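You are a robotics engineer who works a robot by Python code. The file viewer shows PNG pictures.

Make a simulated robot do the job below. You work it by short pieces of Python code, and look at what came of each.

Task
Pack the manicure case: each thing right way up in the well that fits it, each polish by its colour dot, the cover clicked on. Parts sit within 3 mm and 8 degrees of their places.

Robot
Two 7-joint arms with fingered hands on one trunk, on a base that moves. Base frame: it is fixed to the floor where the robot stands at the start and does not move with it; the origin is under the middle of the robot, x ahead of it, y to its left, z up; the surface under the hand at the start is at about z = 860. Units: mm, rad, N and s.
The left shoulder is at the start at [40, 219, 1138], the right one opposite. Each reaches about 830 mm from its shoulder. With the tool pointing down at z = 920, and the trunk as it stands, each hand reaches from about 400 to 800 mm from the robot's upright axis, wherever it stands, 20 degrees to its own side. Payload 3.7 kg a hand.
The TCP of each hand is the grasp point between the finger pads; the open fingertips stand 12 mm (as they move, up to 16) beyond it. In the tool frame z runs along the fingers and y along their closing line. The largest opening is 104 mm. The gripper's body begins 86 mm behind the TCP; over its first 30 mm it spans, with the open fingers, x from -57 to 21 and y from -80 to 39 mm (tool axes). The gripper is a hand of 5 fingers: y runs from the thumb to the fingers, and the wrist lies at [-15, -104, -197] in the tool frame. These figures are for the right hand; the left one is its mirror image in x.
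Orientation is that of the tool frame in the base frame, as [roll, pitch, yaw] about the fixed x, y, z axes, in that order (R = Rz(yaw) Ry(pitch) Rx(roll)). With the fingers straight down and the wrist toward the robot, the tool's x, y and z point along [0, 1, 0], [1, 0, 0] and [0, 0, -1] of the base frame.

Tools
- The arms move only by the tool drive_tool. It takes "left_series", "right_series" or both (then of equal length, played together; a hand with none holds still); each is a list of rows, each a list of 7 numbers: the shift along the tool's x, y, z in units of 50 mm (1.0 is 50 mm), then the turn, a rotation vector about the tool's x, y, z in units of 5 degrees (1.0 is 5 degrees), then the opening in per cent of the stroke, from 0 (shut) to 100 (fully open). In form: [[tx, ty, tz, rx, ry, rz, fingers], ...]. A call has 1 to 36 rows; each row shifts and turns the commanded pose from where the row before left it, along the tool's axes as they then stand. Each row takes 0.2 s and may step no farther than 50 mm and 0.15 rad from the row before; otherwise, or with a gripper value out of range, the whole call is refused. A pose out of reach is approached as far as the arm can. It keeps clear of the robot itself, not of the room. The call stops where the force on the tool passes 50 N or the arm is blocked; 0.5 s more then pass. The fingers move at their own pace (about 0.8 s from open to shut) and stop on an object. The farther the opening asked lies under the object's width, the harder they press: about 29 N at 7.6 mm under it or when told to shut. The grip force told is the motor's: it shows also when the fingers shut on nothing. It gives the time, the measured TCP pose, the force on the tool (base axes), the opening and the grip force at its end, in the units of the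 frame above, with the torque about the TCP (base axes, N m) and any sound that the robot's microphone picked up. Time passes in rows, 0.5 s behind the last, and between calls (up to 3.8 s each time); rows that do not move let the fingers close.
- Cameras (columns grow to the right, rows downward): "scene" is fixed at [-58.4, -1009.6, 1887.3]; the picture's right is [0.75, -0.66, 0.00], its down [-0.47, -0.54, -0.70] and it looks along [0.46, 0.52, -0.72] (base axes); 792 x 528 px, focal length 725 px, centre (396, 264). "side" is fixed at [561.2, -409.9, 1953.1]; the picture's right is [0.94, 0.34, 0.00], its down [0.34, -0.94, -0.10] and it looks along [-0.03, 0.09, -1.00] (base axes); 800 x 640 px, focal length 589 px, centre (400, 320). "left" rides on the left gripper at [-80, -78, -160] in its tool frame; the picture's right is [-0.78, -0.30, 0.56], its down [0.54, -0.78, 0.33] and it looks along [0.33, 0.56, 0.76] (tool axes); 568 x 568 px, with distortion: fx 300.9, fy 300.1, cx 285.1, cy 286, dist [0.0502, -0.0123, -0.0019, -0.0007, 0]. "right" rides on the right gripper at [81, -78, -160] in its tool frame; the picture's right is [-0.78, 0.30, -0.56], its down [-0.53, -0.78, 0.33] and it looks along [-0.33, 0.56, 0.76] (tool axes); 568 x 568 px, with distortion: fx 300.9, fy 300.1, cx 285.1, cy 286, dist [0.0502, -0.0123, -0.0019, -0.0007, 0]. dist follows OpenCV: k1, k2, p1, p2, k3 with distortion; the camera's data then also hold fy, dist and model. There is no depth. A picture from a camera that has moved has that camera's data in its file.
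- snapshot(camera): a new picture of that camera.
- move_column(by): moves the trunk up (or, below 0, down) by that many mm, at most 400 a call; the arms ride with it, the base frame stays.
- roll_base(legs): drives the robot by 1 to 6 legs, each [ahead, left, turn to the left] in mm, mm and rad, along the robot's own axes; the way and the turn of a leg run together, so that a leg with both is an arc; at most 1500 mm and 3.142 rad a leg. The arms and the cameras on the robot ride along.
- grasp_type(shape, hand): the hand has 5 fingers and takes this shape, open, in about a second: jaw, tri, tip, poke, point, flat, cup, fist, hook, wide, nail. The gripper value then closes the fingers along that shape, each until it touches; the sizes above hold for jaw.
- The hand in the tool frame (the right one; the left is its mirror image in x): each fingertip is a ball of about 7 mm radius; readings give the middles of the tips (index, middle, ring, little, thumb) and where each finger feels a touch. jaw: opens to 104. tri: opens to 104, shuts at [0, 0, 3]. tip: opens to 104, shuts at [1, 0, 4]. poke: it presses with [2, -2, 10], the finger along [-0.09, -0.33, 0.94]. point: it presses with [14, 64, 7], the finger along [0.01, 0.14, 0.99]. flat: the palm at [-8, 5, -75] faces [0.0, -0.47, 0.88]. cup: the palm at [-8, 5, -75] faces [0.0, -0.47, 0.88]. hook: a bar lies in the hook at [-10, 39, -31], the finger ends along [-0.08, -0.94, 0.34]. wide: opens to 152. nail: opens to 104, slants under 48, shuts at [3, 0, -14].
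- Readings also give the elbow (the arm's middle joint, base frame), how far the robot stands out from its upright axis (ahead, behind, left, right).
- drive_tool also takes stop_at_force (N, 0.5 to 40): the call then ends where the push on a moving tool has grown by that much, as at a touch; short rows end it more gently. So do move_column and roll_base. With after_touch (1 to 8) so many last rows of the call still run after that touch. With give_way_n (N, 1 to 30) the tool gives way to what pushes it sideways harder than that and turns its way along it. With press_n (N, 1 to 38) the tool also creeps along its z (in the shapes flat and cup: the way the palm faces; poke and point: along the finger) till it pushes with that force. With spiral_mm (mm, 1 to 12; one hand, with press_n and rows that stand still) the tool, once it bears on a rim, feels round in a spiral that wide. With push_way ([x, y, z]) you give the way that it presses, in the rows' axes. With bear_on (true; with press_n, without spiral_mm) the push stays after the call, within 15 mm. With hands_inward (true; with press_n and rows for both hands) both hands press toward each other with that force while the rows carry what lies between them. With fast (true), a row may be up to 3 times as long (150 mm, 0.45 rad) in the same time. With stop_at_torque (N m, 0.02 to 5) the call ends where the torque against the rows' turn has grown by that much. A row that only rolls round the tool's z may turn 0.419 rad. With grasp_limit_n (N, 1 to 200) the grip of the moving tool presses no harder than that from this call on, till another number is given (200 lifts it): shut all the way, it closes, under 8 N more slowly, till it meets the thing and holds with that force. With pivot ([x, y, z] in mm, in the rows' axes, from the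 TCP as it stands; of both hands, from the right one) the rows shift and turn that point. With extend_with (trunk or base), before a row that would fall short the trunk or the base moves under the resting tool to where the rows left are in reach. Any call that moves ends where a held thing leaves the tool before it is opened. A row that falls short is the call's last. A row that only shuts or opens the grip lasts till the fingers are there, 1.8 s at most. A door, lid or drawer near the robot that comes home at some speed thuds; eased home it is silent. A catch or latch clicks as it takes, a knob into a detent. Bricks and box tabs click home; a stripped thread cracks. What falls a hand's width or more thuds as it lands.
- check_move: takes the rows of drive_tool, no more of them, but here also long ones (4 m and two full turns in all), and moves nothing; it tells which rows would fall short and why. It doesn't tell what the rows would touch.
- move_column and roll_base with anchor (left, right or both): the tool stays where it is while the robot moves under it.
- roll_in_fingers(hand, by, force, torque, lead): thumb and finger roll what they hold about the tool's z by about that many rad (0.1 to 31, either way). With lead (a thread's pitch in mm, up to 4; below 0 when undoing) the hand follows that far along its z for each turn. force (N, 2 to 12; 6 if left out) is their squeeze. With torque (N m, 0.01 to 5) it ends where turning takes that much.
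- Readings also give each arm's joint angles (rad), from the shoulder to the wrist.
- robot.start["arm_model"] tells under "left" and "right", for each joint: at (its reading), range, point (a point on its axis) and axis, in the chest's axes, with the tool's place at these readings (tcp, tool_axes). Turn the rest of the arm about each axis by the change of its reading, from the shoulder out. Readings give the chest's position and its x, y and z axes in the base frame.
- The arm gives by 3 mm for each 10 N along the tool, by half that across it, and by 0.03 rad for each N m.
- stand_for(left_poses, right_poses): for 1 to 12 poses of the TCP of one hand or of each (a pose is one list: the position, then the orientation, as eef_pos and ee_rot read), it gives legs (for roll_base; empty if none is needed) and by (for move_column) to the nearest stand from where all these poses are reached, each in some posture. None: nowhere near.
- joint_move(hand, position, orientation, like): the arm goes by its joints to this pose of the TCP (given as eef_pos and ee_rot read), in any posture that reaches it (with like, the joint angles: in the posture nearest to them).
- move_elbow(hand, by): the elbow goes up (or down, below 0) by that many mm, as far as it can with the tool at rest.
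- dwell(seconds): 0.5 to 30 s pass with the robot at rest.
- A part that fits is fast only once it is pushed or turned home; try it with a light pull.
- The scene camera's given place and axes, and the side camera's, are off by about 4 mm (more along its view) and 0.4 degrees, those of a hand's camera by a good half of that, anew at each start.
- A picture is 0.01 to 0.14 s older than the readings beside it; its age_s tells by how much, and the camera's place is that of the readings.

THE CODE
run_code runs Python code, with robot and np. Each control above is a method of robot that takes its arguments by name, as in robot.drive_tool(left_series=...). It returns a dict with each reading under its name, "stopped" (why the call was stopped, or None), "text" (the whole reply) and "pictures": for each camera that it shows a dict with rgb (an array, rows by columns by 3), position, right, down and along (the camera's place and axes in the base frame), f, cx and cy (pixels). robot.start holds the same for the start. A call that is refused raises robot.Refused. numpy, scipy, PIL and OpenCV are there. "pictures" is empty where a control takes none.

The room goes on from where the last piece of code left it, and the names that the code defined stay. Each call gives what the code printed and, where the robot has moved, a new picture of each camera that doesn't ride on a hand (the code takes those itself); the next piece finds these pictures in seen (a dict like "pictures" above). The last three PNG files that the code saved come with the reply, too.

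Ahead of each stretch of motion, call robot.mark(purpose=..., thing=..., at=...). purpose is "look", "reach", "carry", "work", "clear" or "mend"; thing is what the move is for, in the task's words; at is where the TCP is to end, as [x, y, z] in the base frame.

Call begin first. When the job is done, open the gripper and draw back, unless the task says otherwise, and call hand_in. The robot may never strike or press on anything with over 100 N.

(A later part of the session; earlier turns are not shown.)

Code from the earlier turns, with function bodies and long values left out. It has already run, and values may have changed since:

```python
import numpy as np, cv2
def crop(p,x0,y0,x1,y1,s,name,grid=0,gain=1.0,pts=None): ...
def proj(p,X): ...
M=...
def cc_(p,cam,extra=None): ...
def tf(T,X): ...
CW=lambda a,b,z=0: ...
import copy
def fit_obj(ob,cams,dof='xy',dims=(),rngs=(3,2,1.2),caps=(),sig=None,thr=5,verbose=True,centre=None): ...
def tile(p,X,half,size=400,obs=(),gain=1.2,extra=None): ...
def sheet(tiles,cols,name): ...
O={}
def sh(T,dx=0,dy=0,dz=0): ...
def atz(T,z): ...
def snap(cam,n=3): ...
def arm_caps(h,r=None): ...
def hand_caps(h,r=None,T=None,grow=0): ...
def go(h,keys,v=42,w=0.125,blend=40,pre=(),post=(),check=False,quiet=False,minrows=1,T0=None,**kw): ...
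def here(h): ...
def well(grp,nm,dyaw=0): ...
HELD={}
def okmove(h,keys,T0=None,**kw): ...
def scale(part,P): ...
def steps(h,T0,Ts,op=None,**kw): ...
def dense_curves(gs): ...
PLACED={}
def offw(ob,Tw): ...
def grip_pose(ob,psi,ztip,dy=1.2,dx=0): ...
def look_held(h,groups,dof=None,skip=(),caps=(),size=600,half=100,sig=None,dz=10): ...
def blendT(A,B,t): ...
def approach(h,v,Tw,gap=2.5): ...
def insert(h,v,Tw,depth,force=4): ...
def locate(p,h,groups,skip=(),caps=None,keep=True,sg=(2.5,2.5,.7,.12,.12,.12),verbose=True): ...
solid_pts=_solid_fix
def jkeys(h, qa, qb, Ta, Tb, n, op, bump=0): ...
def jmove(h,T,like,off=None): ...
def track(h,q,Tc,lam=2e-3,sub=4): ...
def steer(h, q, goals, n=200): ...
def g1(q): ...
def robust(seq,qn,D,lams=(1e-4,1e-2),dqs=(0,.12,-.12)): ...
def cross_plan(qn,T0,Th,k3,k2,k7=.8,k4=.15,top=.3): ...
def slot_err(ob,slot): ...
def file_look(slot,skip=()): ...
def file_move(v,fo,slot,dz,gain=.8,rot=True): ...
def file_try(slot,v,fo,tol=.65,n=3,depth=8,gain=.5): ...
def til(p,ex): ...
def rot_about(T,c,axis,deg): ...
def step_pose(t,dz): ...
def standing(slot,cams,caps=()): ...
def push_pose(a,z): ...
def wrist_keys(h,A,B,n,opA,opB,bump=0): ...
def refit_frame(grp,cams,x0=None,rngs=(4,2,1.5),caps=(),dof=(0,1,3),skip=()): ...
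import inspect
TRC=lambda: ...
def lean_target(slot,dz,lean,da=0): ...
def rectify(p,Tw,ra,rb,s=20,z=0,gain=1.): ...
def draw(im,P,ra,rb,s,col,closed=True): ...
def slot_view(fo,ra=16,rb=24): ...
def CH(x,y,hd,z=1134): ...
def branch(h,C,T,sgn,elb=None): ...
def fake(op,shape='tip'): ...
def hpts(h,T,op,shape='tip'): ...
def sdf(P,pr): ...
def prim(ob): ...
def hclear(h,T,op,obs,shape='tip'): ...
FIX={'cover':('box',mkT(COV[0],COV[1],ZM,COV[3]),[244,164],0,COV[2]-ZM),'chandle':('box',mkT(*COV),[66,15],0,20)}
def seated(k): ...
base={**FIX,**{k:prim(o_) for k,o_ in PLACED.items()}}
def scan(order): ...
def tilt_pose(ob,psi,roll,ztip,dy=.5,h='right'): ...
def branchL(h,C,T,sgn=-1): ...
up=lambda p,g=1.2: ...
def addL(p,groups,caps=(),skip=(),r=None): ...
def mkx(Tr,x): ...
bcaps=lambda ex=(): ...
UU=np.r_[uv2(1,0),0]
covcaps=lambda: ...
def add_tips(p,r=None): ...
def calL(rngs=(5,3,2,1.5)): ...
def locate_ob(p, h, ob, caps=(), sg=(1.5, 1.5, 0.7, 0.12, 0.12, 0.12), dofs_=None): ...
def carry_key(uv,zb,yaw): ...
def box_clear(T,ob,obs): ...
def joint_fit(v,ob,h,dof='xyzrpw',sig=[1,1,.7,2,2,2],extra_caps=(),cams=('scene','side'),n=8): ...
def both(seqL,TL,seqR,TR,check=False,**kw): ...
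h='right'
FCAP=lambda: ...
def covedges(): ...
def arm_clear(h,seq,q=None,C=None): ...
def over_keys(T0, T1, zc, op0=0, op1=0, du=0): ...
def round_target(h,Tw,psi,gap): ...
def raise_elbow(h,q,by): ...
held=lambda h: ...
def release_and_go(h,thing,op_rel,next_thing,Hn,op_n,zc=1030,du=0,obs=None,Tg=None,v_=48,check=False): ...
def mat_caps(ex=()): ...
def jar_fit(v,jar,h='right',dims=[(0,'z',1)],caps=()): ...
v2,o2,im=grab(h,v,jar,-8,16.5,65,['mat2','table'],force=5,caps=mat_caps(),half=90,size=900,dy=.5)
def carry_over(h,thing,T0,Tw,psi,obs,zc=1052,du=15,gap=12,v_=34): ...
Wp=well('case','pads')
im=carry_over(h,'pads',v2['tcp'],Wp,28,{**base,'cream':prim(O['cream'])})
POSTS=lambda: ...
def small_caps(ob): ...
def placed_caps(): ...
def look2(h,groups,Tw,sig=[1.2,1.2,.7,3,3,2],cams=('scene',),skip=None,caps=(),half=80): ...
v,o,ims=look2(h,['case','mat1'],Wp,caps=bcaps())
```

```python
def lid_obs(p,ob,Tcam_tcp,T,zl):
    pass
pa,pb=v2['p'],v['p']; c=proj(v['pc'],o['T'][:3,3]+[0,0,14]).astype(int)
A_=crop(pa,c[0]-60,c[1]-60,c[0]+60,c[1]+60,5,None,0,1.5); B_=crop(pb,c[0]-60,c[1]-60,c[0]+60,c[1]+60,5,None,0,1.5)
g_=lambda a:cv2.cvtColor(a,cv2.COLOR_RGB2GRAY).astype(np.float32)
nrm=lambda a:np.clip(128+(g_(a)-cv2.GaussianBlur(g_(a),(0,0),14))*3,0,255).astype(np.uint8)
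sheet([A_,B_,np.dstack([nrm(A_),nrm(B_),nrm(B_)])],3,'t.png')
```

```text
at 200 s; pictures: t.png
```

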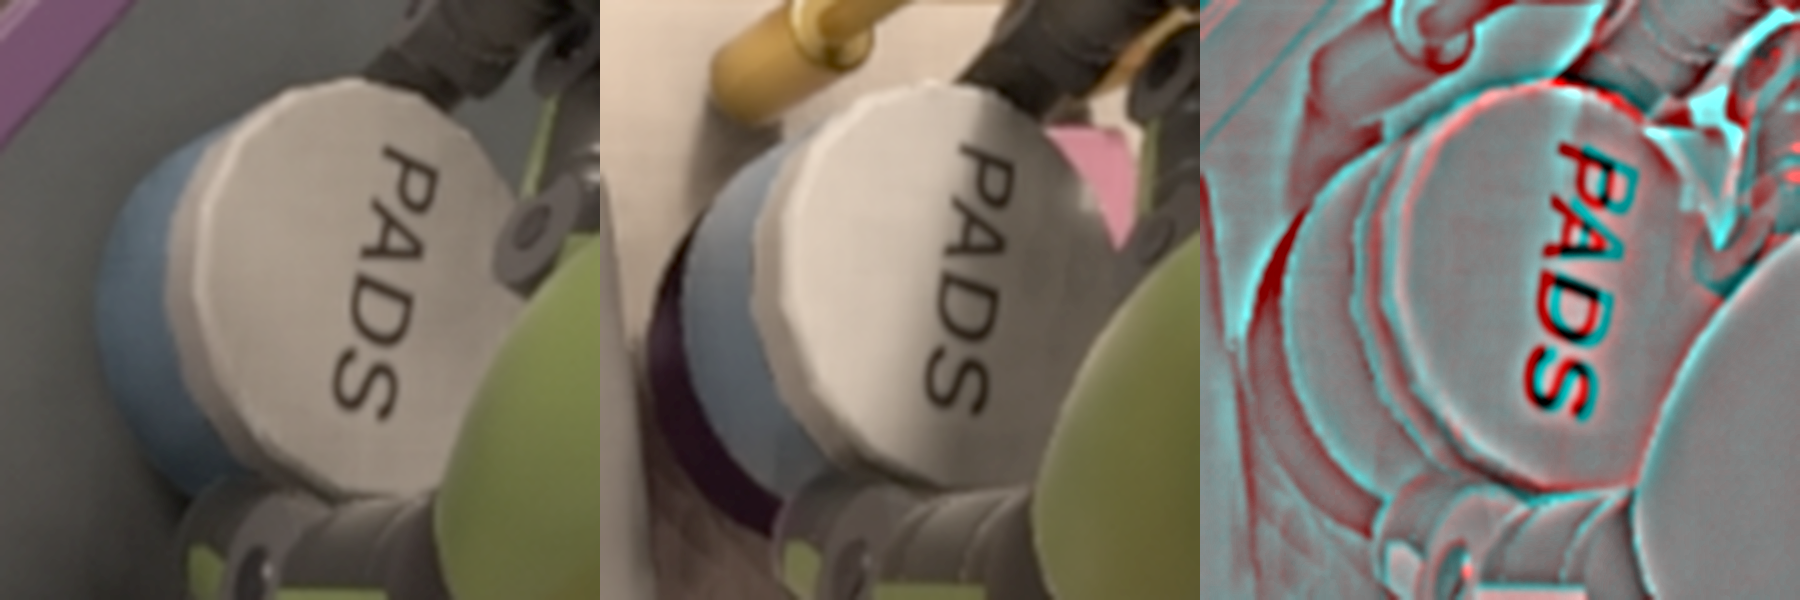

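```python
HELD[h]['G'][:3,3]=[0.8,-1.8,20.1]
r=approach(h,v,Wp,gap=3.)
v,o,ims=look2(h,['case','mat1'],Wp,caps=bcaps(),sig=[1.2,1.2,.5,.7,.7,1]); sheet(ims,2,'t.png')
```

```text
t=200.2 right [ 602.06 -141.28  902.89] psi 28.1 zax [0.08 0.17] F [0.4, 0.0, 0.6] open 45.8 grip 5.1 elb [ 309. -416. 1096.] stop: None
    ['right_touch: [[0.0, 24.6, 4.3], -, -, -, [0.0, -26.3, 3.6]]']
  located: 139/157 pts, med 0.13 px; tcp [ 602.92 -139.57  902.54] d [-0.36  1.2   0.69  0.08 -0.09 -0.04]
pads pos [ 600.89 -139.48  881.94] yaw 36.4 tilt [-0.69 -0.6 ] d [-0.17  0.16 -0.48 -0.04 -0.14] dims [] sd [0.24 0.12 0.35 0.5  0.65] [(0, 36, 0.3), (1, 26, 0.25)]
  off the well (a,b,z) [-1.43  1.    2.62] yaw -25.3 tilt [-0.86  0.32]
   G [ 0.99 -1.84 20.59] [ 0.8 -1.8 20.1] tilt in hand [-0.08 -0.64]
at 200 s; pictures: scene, side, t.png
```

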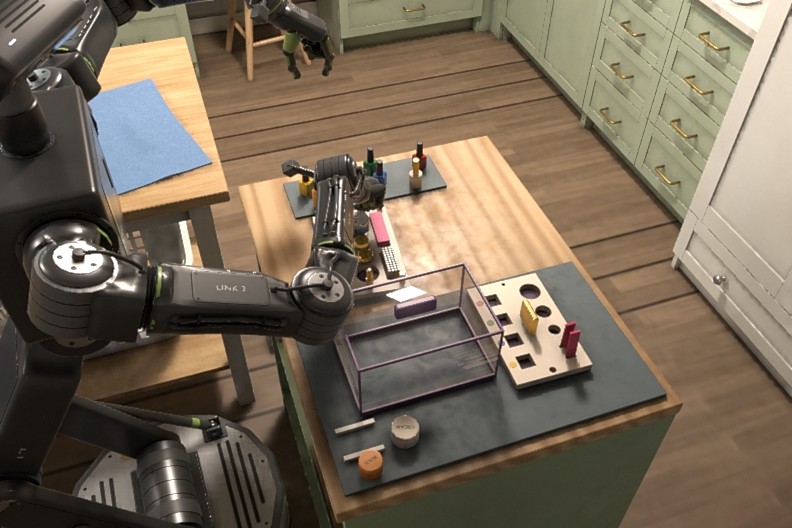

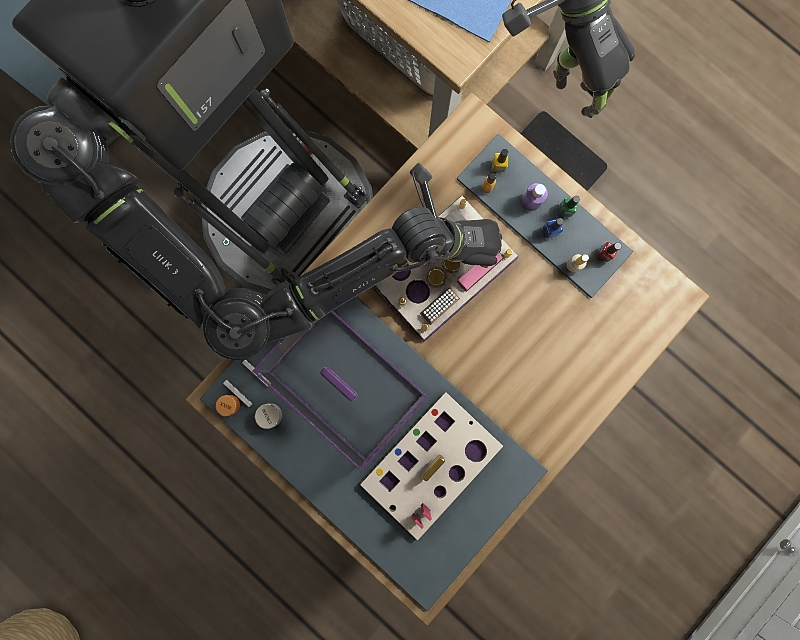

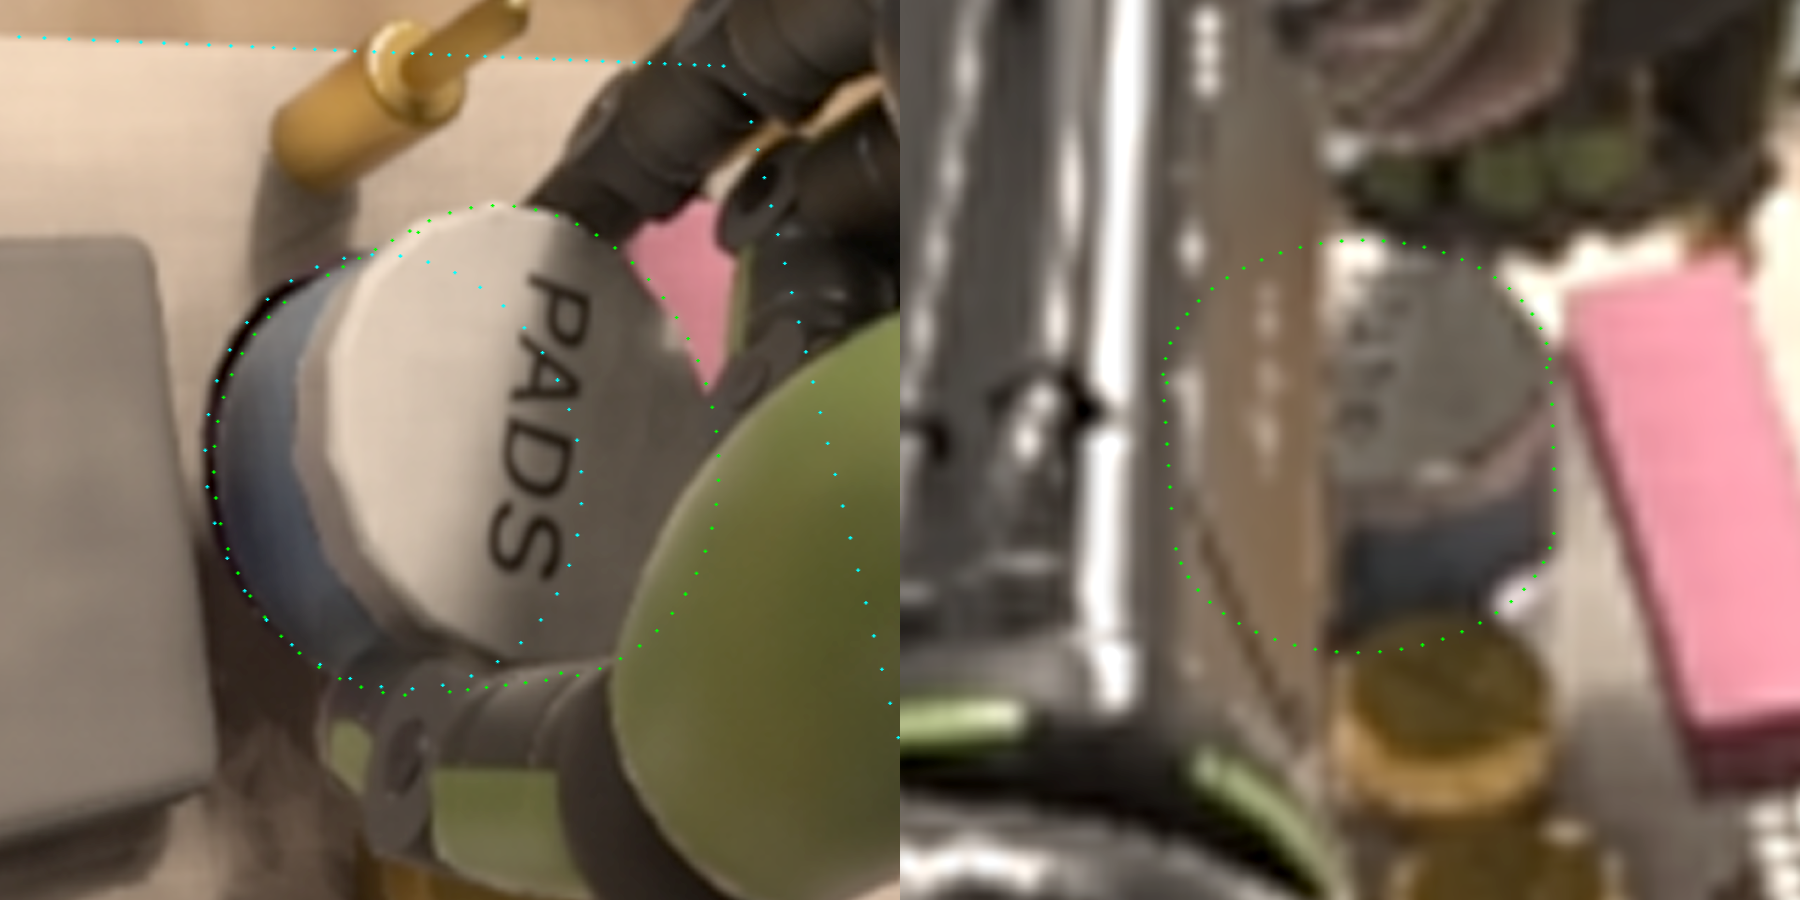

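```python
HELD[h]['G'][:3,3]=[0.9,-1.8,20.3]
r,d=insert(h,v,Wp,6.5,force=3)
v,o,ims=look2(h,['case','mat1'],Wp,caps=bcaps(),sig=[1.2,1.2,.7,2,2,1]); sheet([tile(v['pc'],o['T'][:3,3]+[0,0,10],80,900,[],gain=1.35),ims[1]],2,'t.png')
```

```text
t=201.3 right [ 603.82 -136.67  893.54] psi 28.3 zax [0.26 0.2 ] F [0.4, 1.9, 1.5] open 45.1 grip 4.9 elb [ 307. -415. 1091.] stop: None
    ['right_touch: [[-0.3, 24.0, 3.9], -, -, -, [1.0, -27.3, 3.7]]']
   depth 6.1 of 6.5 side err [-0.58  2.05]
  located: 134/155 pts, med 0.14 px; tcp [ 604.12 -138.32  893.28] d [-0.1   0.74 -0.29 -0.07 -0.03 -0.07]
pads pos [ 602.23 -138.15  872.97] yaw 36.4 tilt [-1.72  2.  ] d [-0.35  1.09  0.02 -2.61 -1.03] dims [] sd [0.37 0.15 0.42 0.85 1.59] [(0, 27, 0.43), (1, 18, 0.52)]
  off the well (a,b,z) [ 0.38  0.45 -6.35] yaw -25.2 tilt [0.94 2.47]
   G [ 1.03 -1.71 20.29] [ 0.9 -1.8 20.3] tilt in hand [ 2.61 -0.2 ]
at 201 s; pictures: scene, side, t.png
```

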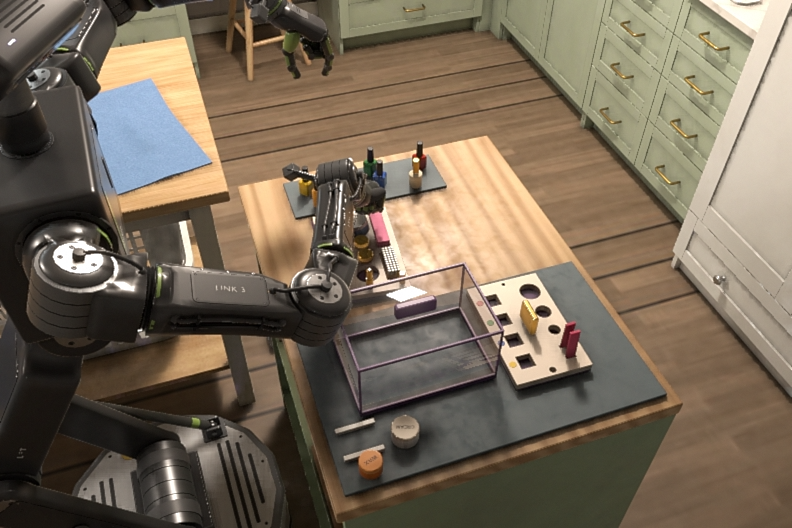

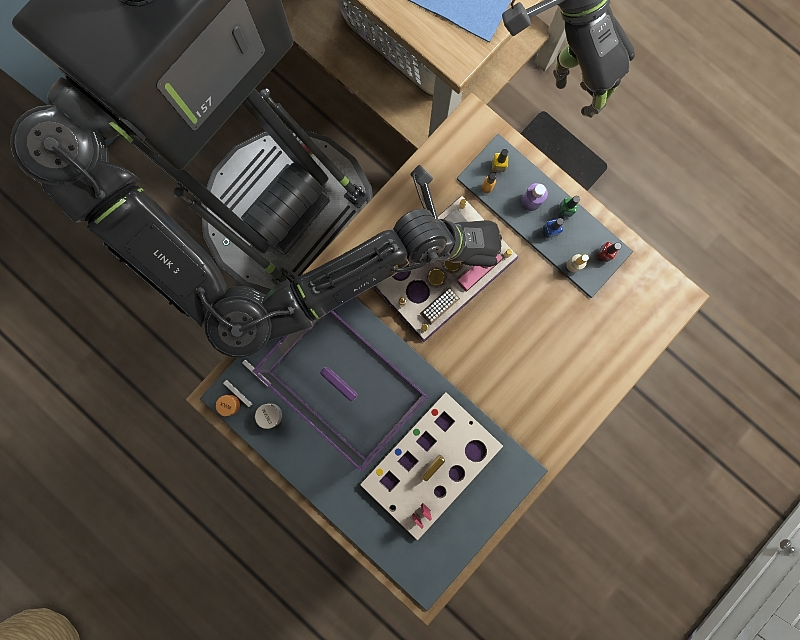

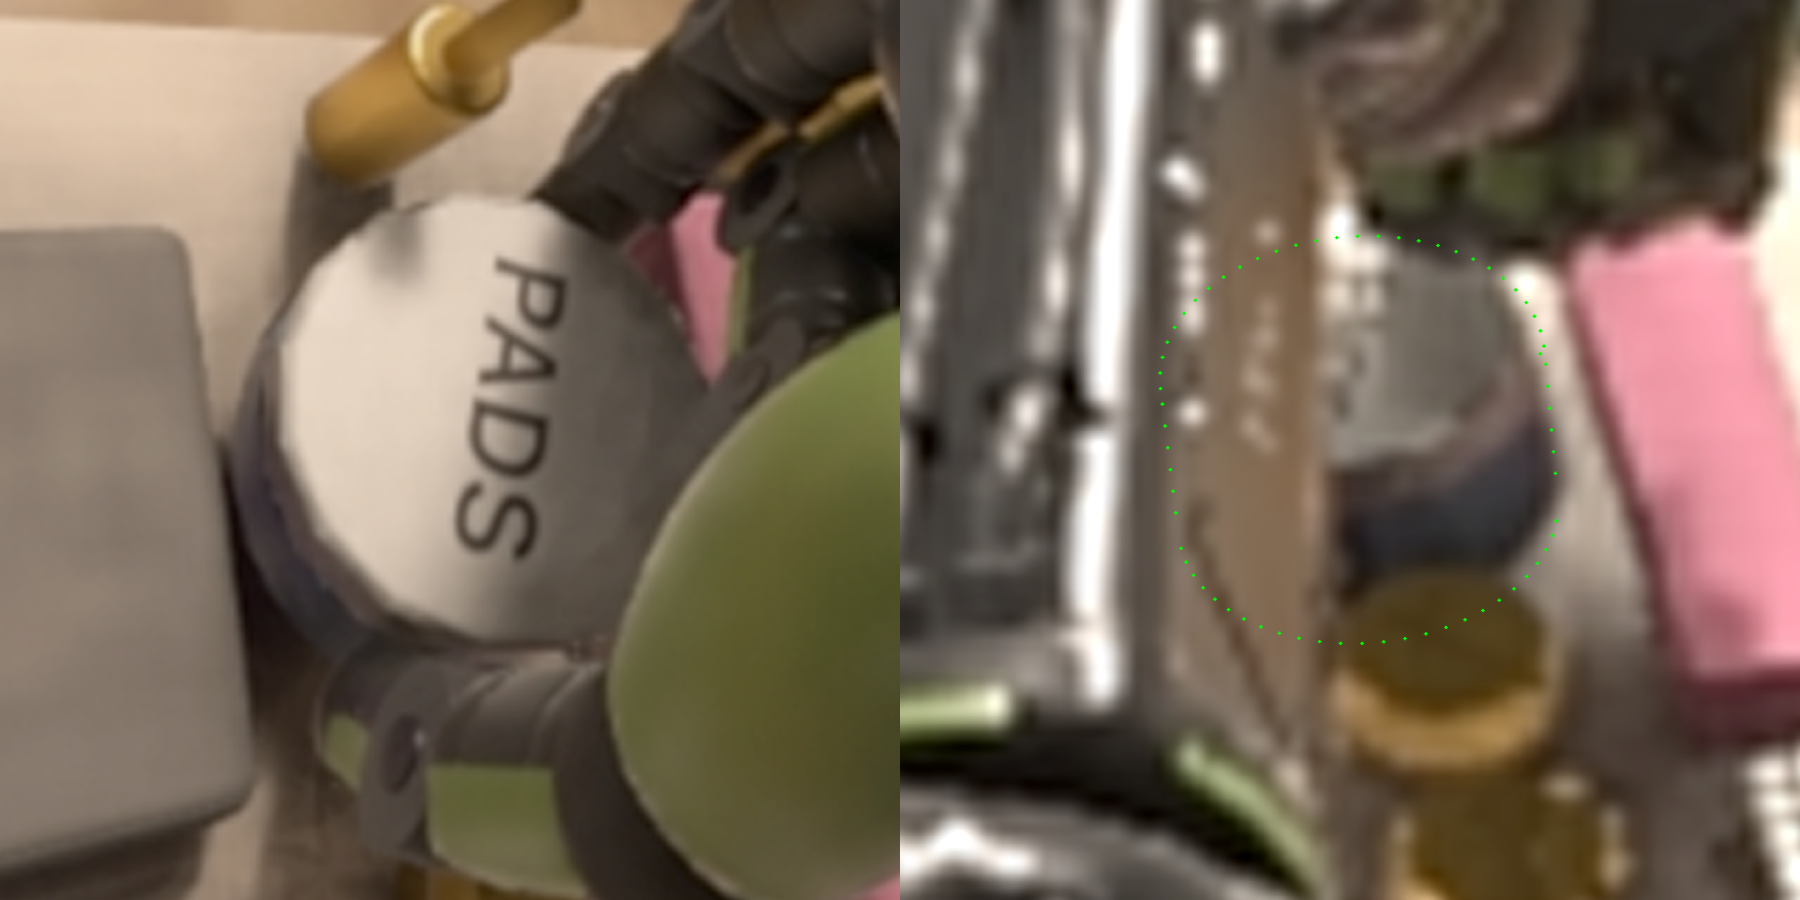

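```python
jar2=copy.deepcopy(HELD[h]['ob']); print(jar2['parts'])
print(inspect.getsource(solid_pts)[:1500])
T=v['tcp']; piv=tf(T,[0,-1.7,3.8]); C_=cc_(snap('scene',12),'scene')
A,B,_=arm_caps(h)[-2]; hc=hand_caps(h,T=T,grow=1)+[(A,B,46)]
top_only=[dict(k='cyl',d=[51.7],z=[20.3,28.3],r=[1.8],inner=0,rb=0,n=56)]
ims=[]
for ang in (8,12,16):
    o=dict(jar2,T=rot_about(T@HELD[h]['G'],piv,T[:3,1],-ang),parts=top_only)
    o=fit_obj(o,[v['pc'],C_],'xyzrp',caps=hc,sig=[1,1,1,4,4,1],centre=piv,rngs=(2.5,2,1.2)); D=np.linalg.inv(T)@o['T']; print(ang,'tilt in hand',np.degrees(np.arcsin(D[:2,2])),D[:3,3]); offw(o,Wp)
    ims+=[tile(v['pc'],o['T'][:3,3]+[0,0,14],60,600,[o],gain=1.5),tile(C_,o['T'][:3,3]+[0,0,14],22,600,[o],gain=1.4)]
sheet(ims[0::2]+ims[1::2],3,'t.png')
```

```text
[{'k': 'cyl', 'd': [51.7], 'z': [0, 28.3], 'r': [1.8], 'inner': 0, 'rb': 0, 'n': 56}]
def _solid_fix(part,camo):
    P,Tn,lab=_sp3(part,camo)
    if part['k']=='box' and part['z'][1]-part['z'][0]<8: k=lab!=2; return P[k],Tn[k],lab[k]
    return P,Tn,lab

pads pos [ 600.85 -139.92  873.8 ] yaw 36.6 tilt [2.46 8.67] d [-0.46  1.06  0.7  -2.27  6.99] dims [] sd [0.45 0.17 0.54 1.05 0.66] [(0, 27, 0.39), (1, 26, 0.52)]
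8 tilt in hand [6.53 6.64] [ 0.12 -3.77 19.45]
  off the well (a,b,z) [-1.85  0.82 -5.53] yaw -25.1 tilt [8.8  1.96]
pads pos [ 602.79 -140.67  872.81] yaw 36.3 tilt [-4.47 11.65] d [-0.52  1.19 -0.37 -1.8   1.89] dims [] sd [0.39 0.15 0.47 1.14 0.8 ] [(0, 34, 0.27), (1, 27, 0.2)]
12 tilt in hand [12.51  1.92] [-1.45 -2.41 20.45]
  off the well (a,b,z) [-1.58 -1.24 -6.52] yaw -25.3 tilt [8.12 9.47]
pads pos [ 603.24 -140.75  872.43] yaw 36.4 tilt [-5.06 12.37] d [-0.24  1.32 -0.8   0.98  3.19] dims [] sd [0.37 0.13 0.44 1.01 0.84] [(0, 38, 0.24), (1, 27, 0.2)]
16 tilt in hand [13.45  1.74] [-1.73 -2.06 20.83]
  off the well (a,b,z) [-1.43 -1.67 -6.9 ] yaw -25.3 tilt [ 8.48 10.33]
at 201 s; pictures: t.png
```

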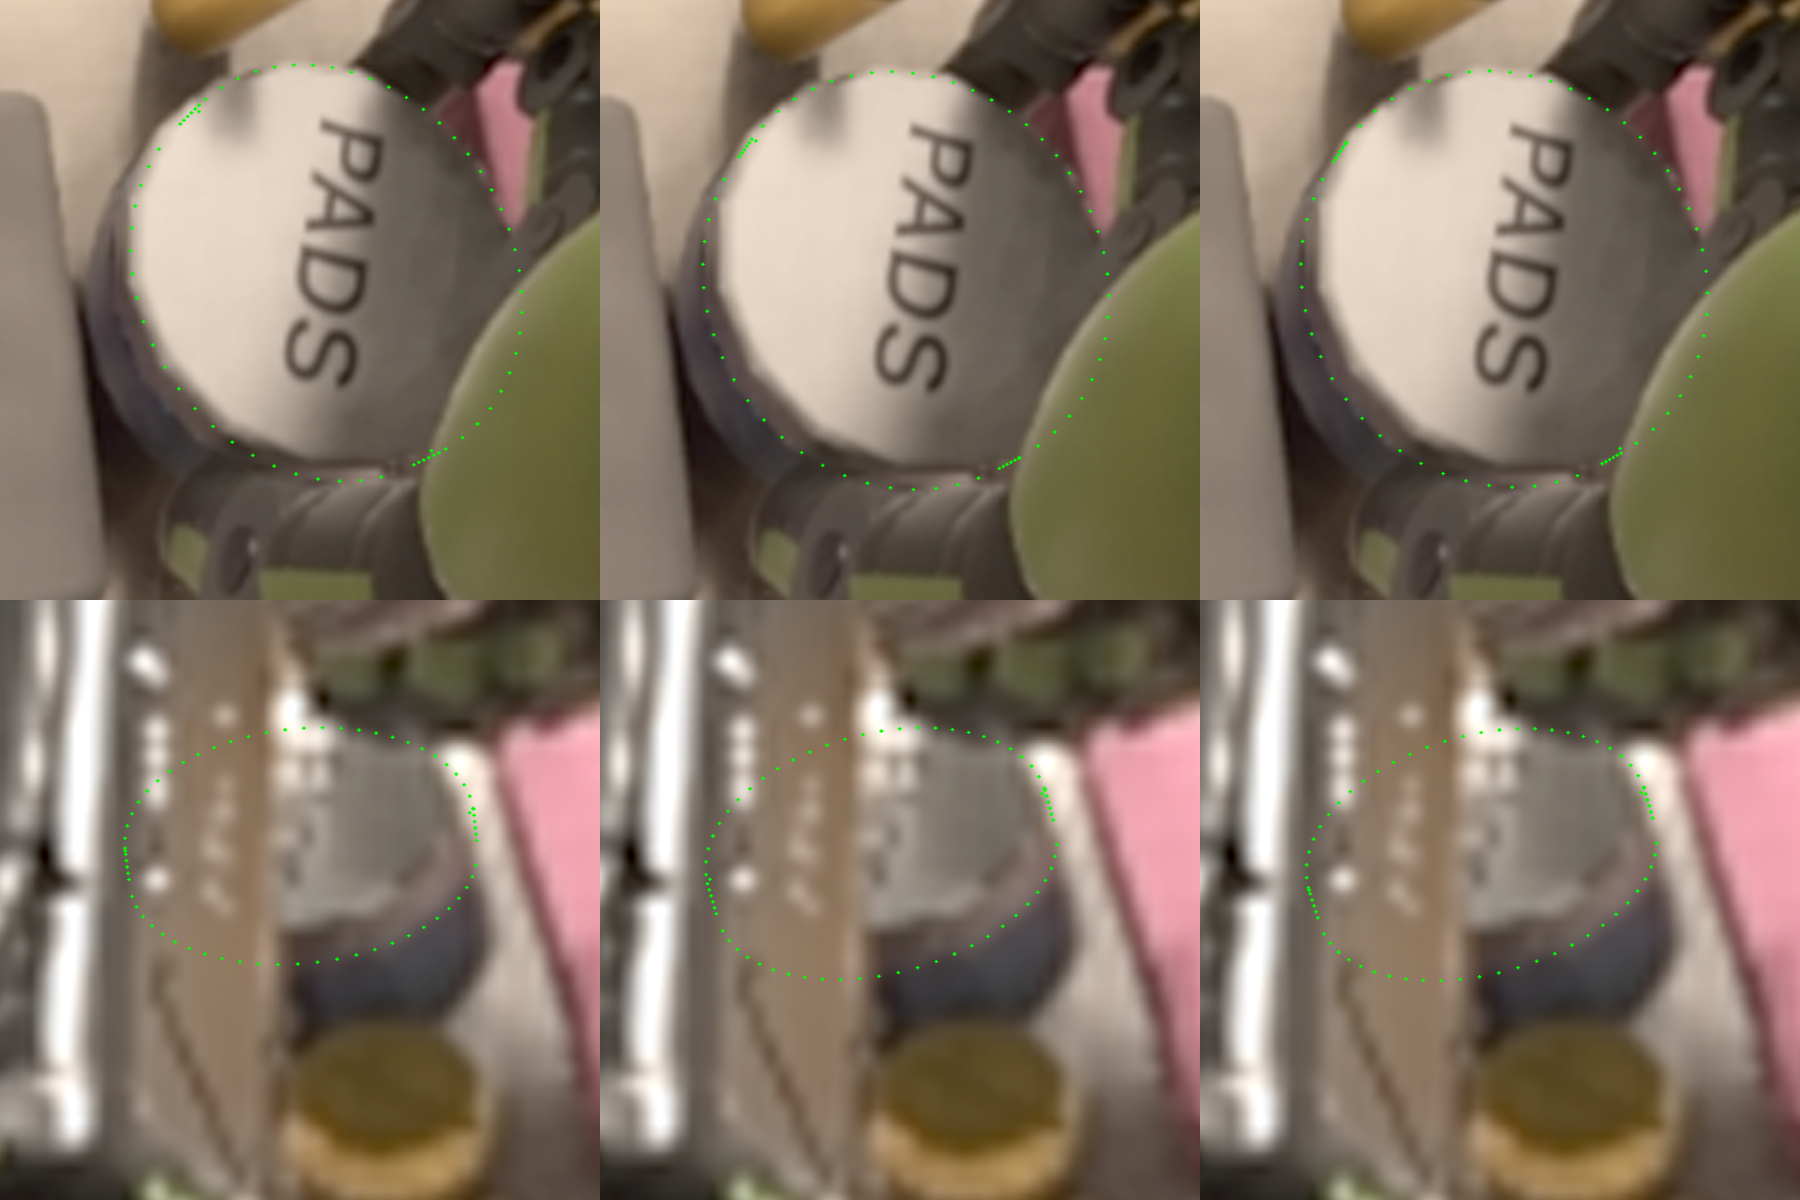

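```python
T0=v['tcp']; Gt=np.linalg.inv(T0)@blendT(o['T'],o['T'],0); Gt=np.linalg.inv(T0)@rot_about(T0@HELD[h]['G'],piv,T0[:3,1],-12.5); Gt[:3,3]=[-1.8,-2.2,19.7]
HELD[h]['G']=Gt
Ts=[sh(T0,dz=2.)]+[sh(rot_about(T0,piv,T0[:3,1],a_),dz=z_) for a_,z_ in ((3,3.8),(6.5,5.0),(9,5.5))]
for T in [T0]+Ts:
    D=np.linalg.inv(Wp)@T@Gt; xh=np.linalg.inv(Wp)[:3,:3]@T0[:3,0]; print('centre along x %.1f z %.1f tilt %.1f'%(D[:3,3]@xh,D[2,3],np.degrees(np.arcsin(D[:3,2]@xh))),hclear(h,T,52,base))
robot.mark(purpose='mend',thing='pads',at=list(map(float,Ts[-1][:3,3])))
r=steps(h,T0,Ts)
def jar_look(h,Tw,lid,tilts=(0,),groups=['case','mat1'],sig=[1,1,.5,3,3,1]):
    p=snap(h,6); H=HELD[h]; ob=copy.deepcopy(H['ob']); ob['T']=here(h)@H['G']; d=ob['parts'][0]['d'][0]; z1=ob['parts'][0]['z'][1]
    skip=[('case.'+{'potA':'p1','potB':'p2'}.get(k,k)) for k in PLACED]
    v=locate(p,h,groups,skip,caps=[(ob['T'][:3,3]+[0,0,10],ob['T'][:3,3]+[0,0,z1-8],d*.56)]+placed_caps()+bcaps(),keep=False)
    T=v['tcp']; C_=cc_(snap('scene',12),'scene'); A,B,_=arm_caps(h)[-2]; hc=hand_caps(h,T=T,grow=1)+[(A,B,46)]; piv=tf(T,[0,0,3.8]); best=None
    for a_ in tilts:
        o=dict(ob,T=rot_about(T@H['G'],piv,T[:3,1],-a_),parts=[dict(ob['parts'][0],z=[lid,z1])]); cs=[v['pc'],C_]
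        o=fit_obj(o,cs,'xyzrp',caps=hc,sig=sig,centre=piv,rngs=(2.5,2,1.2),verbose=False)
        rr=np.concatenate([((proj(cs[ci],tf(o['T'],scale(o['parts'][pi],P)))-q)*n).sum(1) for ci,pi,P,q,n in o['obs']]); sc=(np.abs(rr)<.4).sum()
        D=np.linalg.inv(Tw)@o['T']; Rw=np.linalg.inv(Tw)[:3,:3]; yh=Rw@T[:3,1]; xh=np.cross(yh,[0,0,-1.])
        print('  start %+d: %d/%d bottom x %.1f y %.1f z %.1f tilt x %.1f y %.1f'%(a_,sc,len(rr),D[:3,3]@xh,D[:3,3]@yh,D[2,3],np.degrees(D[:3,2]@xh),np.degrees(D[:3,2]@yh)),'G',(np.linalg.inv(T)@o['T'])[:3,3])
        if best is None or sc>best[0]: best=(sc,o)
    o=best[1]; X=dense_curves(['case'])[[k for k in M if k.startswith('case.') and len(M[k])==3 and np.allclose(CW(*M[k][:2])[:2],Tw[:2,3],atol=1)][0]][0]; full=dict(o,parts=ob['parts'])
    return v,full,[tile(v['pc'],o['T'][:3,3]+[0,0,14],60,900,[o,full],gain=1.6,extra=X),tile(C_,o['T'][:3,3]+[0,0,14],22,900,[o,full],gain=1.4,extra=X)]
v,o,ims=jar_look(h,Wp,20.3,(-3,0,3)); sheet(ims,2,'t.png')
```

```text
centre along x -2.3 z -5.8 tilt 12.3 (4.4, 'potA')
centre along x -2.3 z -3.8 tilt 12.3 (4.4, 'potA')
centre along x -1.4 z -2.0 tilt 9.3 (4.5, 'potA')
centre along x -0.4 z -0.9 tilt 5.8 (4.7, 'potA')
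centre along x 0.3 z -0.4 tilt 3.3 (4.8, 'potA')
t=202.9 right [ 607.12 -139.22  895.98] psi 28.1 zax [-3.98  7.64] F [0.1, 0.2, -1.0] open 45.1 grip 5.5 elb [ 304. -421. 1089.] stop: None
    ['right_touch: [[-0.3, 23.5, 4.0], -, -, -, [0.1, -26.4, 2.7]]']
  located: 151/177 pts, med 0.11 px; tcp [ 605.76 -140.05  896.44] d [0.07 0.81 0.22 0.04 0.01 0.01]
  start -3: 31/38 bottom x 0.3 y -0.4 z -2.6 tilt x 0.3 y 2.0 G [ 0.08 -2.72 19.91]
  start +0: 28/38 bottom x 0.1 y -0.4 z -2.6 tilt x 1.0 y 2.1 G [-0.16 -2.74 19.93]
  start +3: 28/38 bottom x -0.1 y -0.4 z -2.7 tilt x 1.6 y 2.3 G [-0.39 -2.74 19.97]
at 203 s; pictures: scene, side, t.png
```

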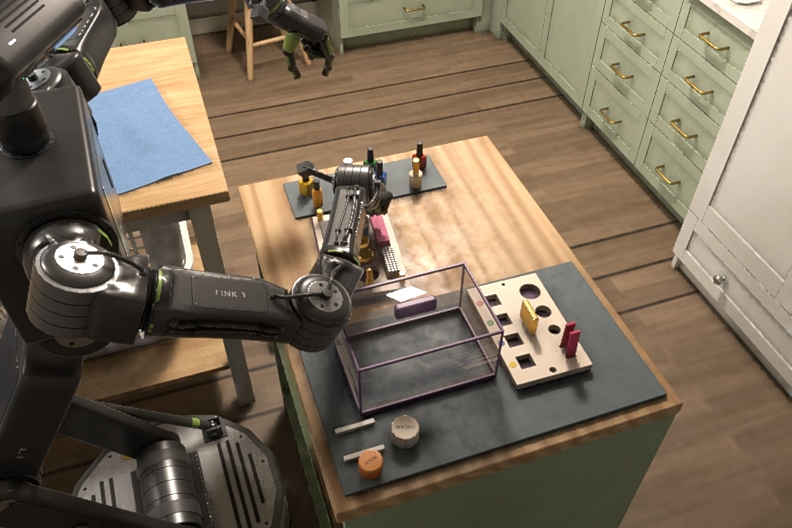

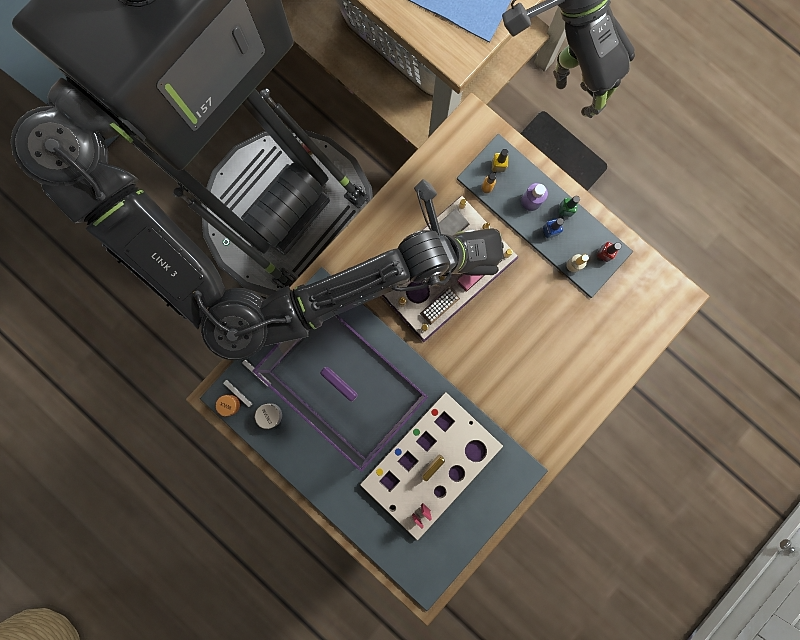

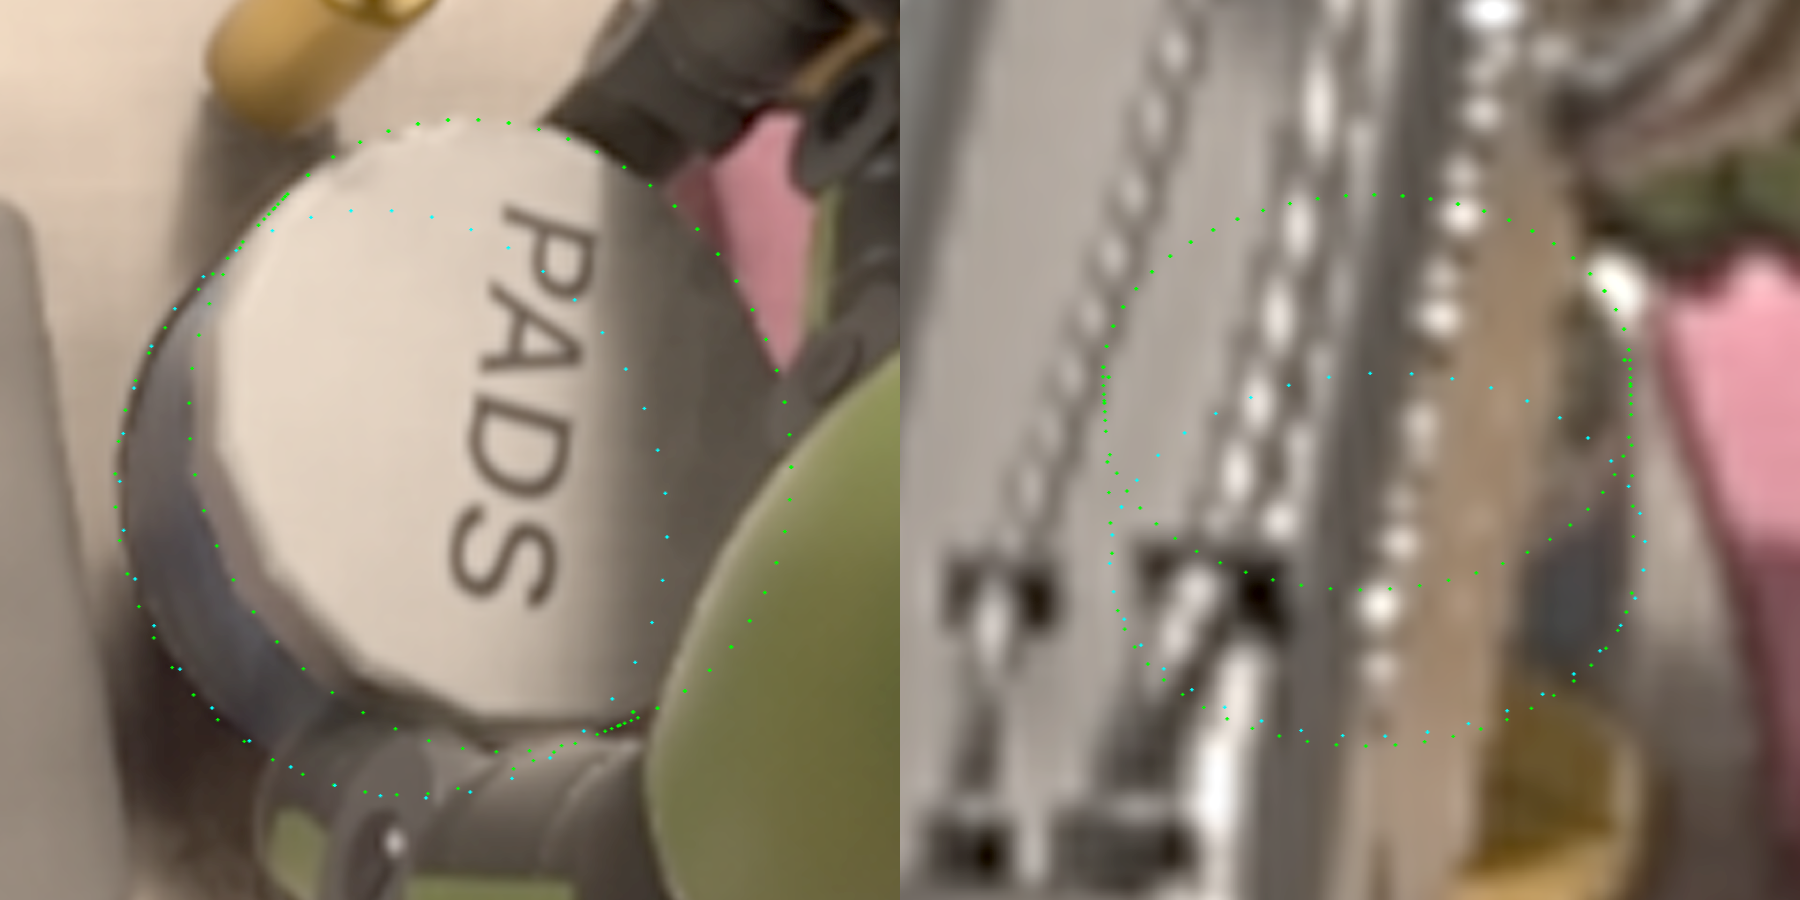

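```python
T0=v['tcp']; HELD[h]['G']=np.linalg.inv(T0)@o['T']; xh=np.cross(T0[:3,1],[0,0,-1.])
robot.mark(purpose='carry',thing='pads',at=list(map(float,sh(T0,dz=-4.2)[:3,3])))
r=steps(h,T0,[sh(T0,*(xh*.35+T0[:3,1]*.2+[0,0,-z_])) for z_ in (1,2.5,4.2)],stop_at_force=3)
v,o,ims=jar_look(h,Wp,20.3,(0,4,8)); sheet(ims,2,'t.png')
```

```text
t=203.8 right [ 605.06 -139.55  893.54] psi 28.1 zax [-3.98  7.64] F [0.5, -1.4, -0.4] open 45.2 grip 5.3 elb [ 305. -416. 1087.] stop: None
    ['right_touch: [[-0.1, 23.5, 3.8], -, -, -, [-0.7, -28.3, 4.2]]']
  located: 147/167 pts, med 0.11 px; tcp [ 605.27 -138.76  892.85] d [ 0.79  0.61 -0.18  0.02  0.06  0.13]
  start +0: 28/37 bottom x 2.3 y -0.6 z -6.1 tilt x -1.8 y 2.1 G [ 0.75 -3.03 19.94]
  start +4: 28/37 bottom x 1.7 y -0.6 z -6.1 tilt x -0.2 y 2.6 G [ 0.14 -3.11 19.92]
  start +8: 26/41 bottom x -1.0 y -0.0 z -6.3 tilt x 6.2 y 2.2 G [-2.63 -2.49 19.62]
at 204 s; pictures: scene, side, t.png
```

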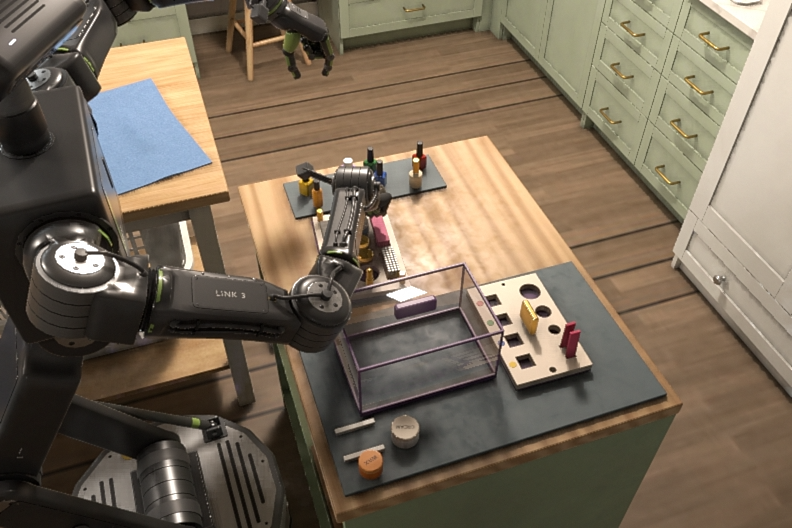

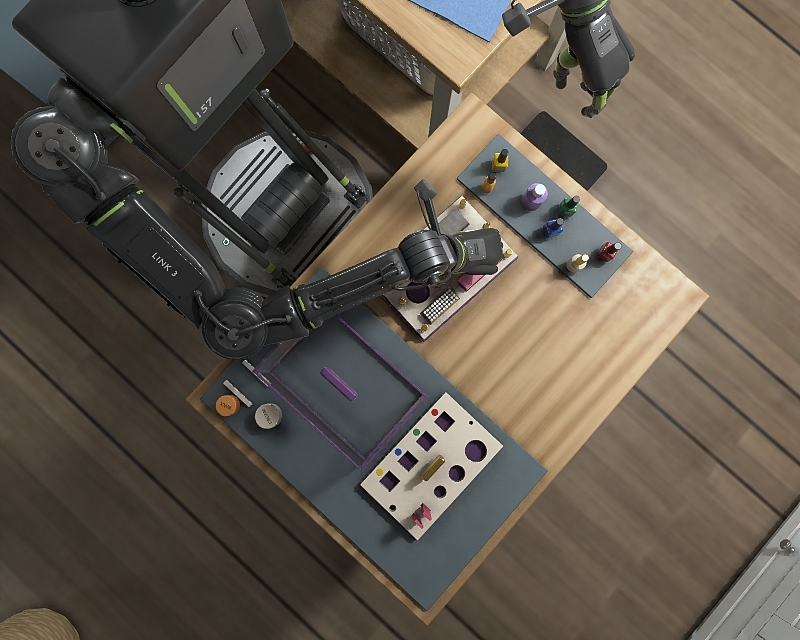

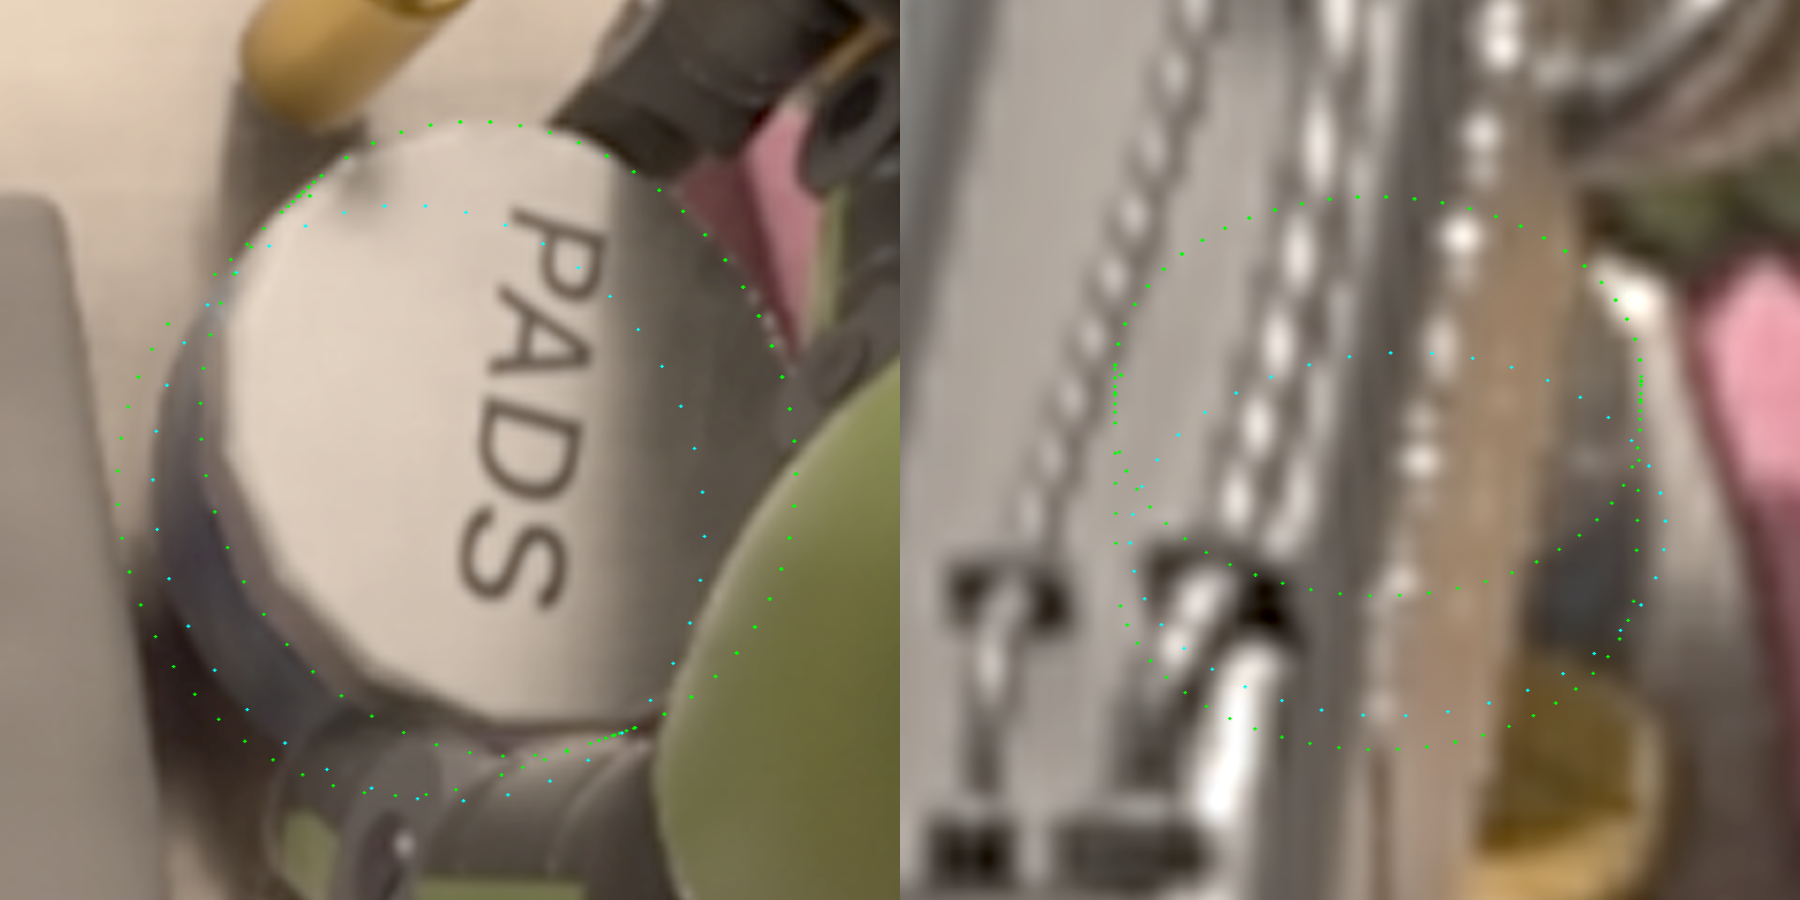

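```python
PLACED['pads']=dict(HELD[h]['ob'],T=sh(Wp,dz=-11))
Hn=grip_pose(O['cream'],-15,44,.5); obsR={**base,'wax':prim(O['wax']),'cream':prim(O['cream'])}
r=release_and_go(h,'pads',58.5,'cream',Hn,60,zc=1044,du=-10,obs=obsR,Tg=grip_pose(O['cream'],-15,17,.5))
base['pads']=prim(PLACED['pads'])
p=snap(h,5); v=locate(p,h,['mat2','table'],keep=False,caps=mat_caps(),sg=(1.2,1.2,.7,.12,.12,.12))
S_=cc_(snap('side',8),'side'); C_=cc_(snap('scene',8),'scene')
jar=dict(O['cream'],name='cream'); jar['parts']=[dict(jar['parts'][0],r=[1.8])]
j3=jar_fit(v,jar,dims=[(0,'d',0),(0,'z',1)]); j4=jar_fit(v,jar,dims=[])
pd=fit_obj(dict(PLACED['pads'],parts=[dict(PLACED['pads']['parts'][0],z=[20.3,28.3])]),[S_,C_],'xyzrp',sig=[1,1,3,3,3,1]); offw(pd,Wp)
sheet([tile(v['pc'],jar['T'][:3,3]+[0,0,14],70,600,[j3],gain=1.35),tile(S_,Wp[:3,3],30,600,[pd]),tile(C_,Wp[:3,3],30,600,[pd])],3,'t.png')
```

```text
clear (3.2, 'potA') (14.1, 'cream')
  arm: forearm 39 upper 43 end 97 322 elbow z [1085, 1089, 1102, 1124, 1147, 1158, 1158, 1160, 1162, 1166, 1170, 1177, 1186, 1196, 1206, 1208, 1202, 1196, 1193] err 0.0 margin 0.36
19 every row is in reach
right fingertips at the last pose, as 
t=205.1 right [ 605.07 -138.86  892.65] psi 28.1 zax [-3.98  7.64] F [-0.3, 0.0, 0.3] open 60.9 grip 0.0 elb [ 303. -418. 1086.] stop: None
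    ['right_touch: [-, -, -, -, [-4.4, -42.7, 10.6]]']
t=209.2 right [ 365.77 -556.76  911.45] psi -15.1 zax [0.32 0.39] F [0.4, -0.2, 0.0] open 61.8 grip 0.1 elb [ -22. -594. 1189.] stop: None
   err [ 2.34 -0.23 -3.05]
  located: 56/91 pts, med 0.28 px; tcp [ 366.47 -557.41  911.16] d [-0.34 -0.74  0.22  0.08  0.12 -0.06]
cream pos [ 364.56 -556.91  867.  ] yaw 0.0 tilt [0. 0.] d [ 1.62 -0.51] dims [43.6  27.94] sd [0.1  0.18] [(0, 68, 0.15)]
cream pos [ 364.56 -556.65  867.  ] yaw 0.0 tilt [0. 0.] d [ 1.62 -0.26] dims [] sd [0.07 0.07] [(0, 64, 0.16)]
pads pos [ 602.63 -138.45  868.29] yaw 61.6 tilt [ 1.08 -0.62] d [ 0.18  0.24 -0.04  0.62  1.08] dims [] sd [0.59 0.69 0.67 1.58 1.41] [(0, 53, 0.23), (1, 41, 0.23)]
  off the well (a,b,z) [  0.3   -0.04 -11.04] yaw -0.0 tilt [-0.04 -1.24]
at 209 s; pictures: scene, side, t.png
```

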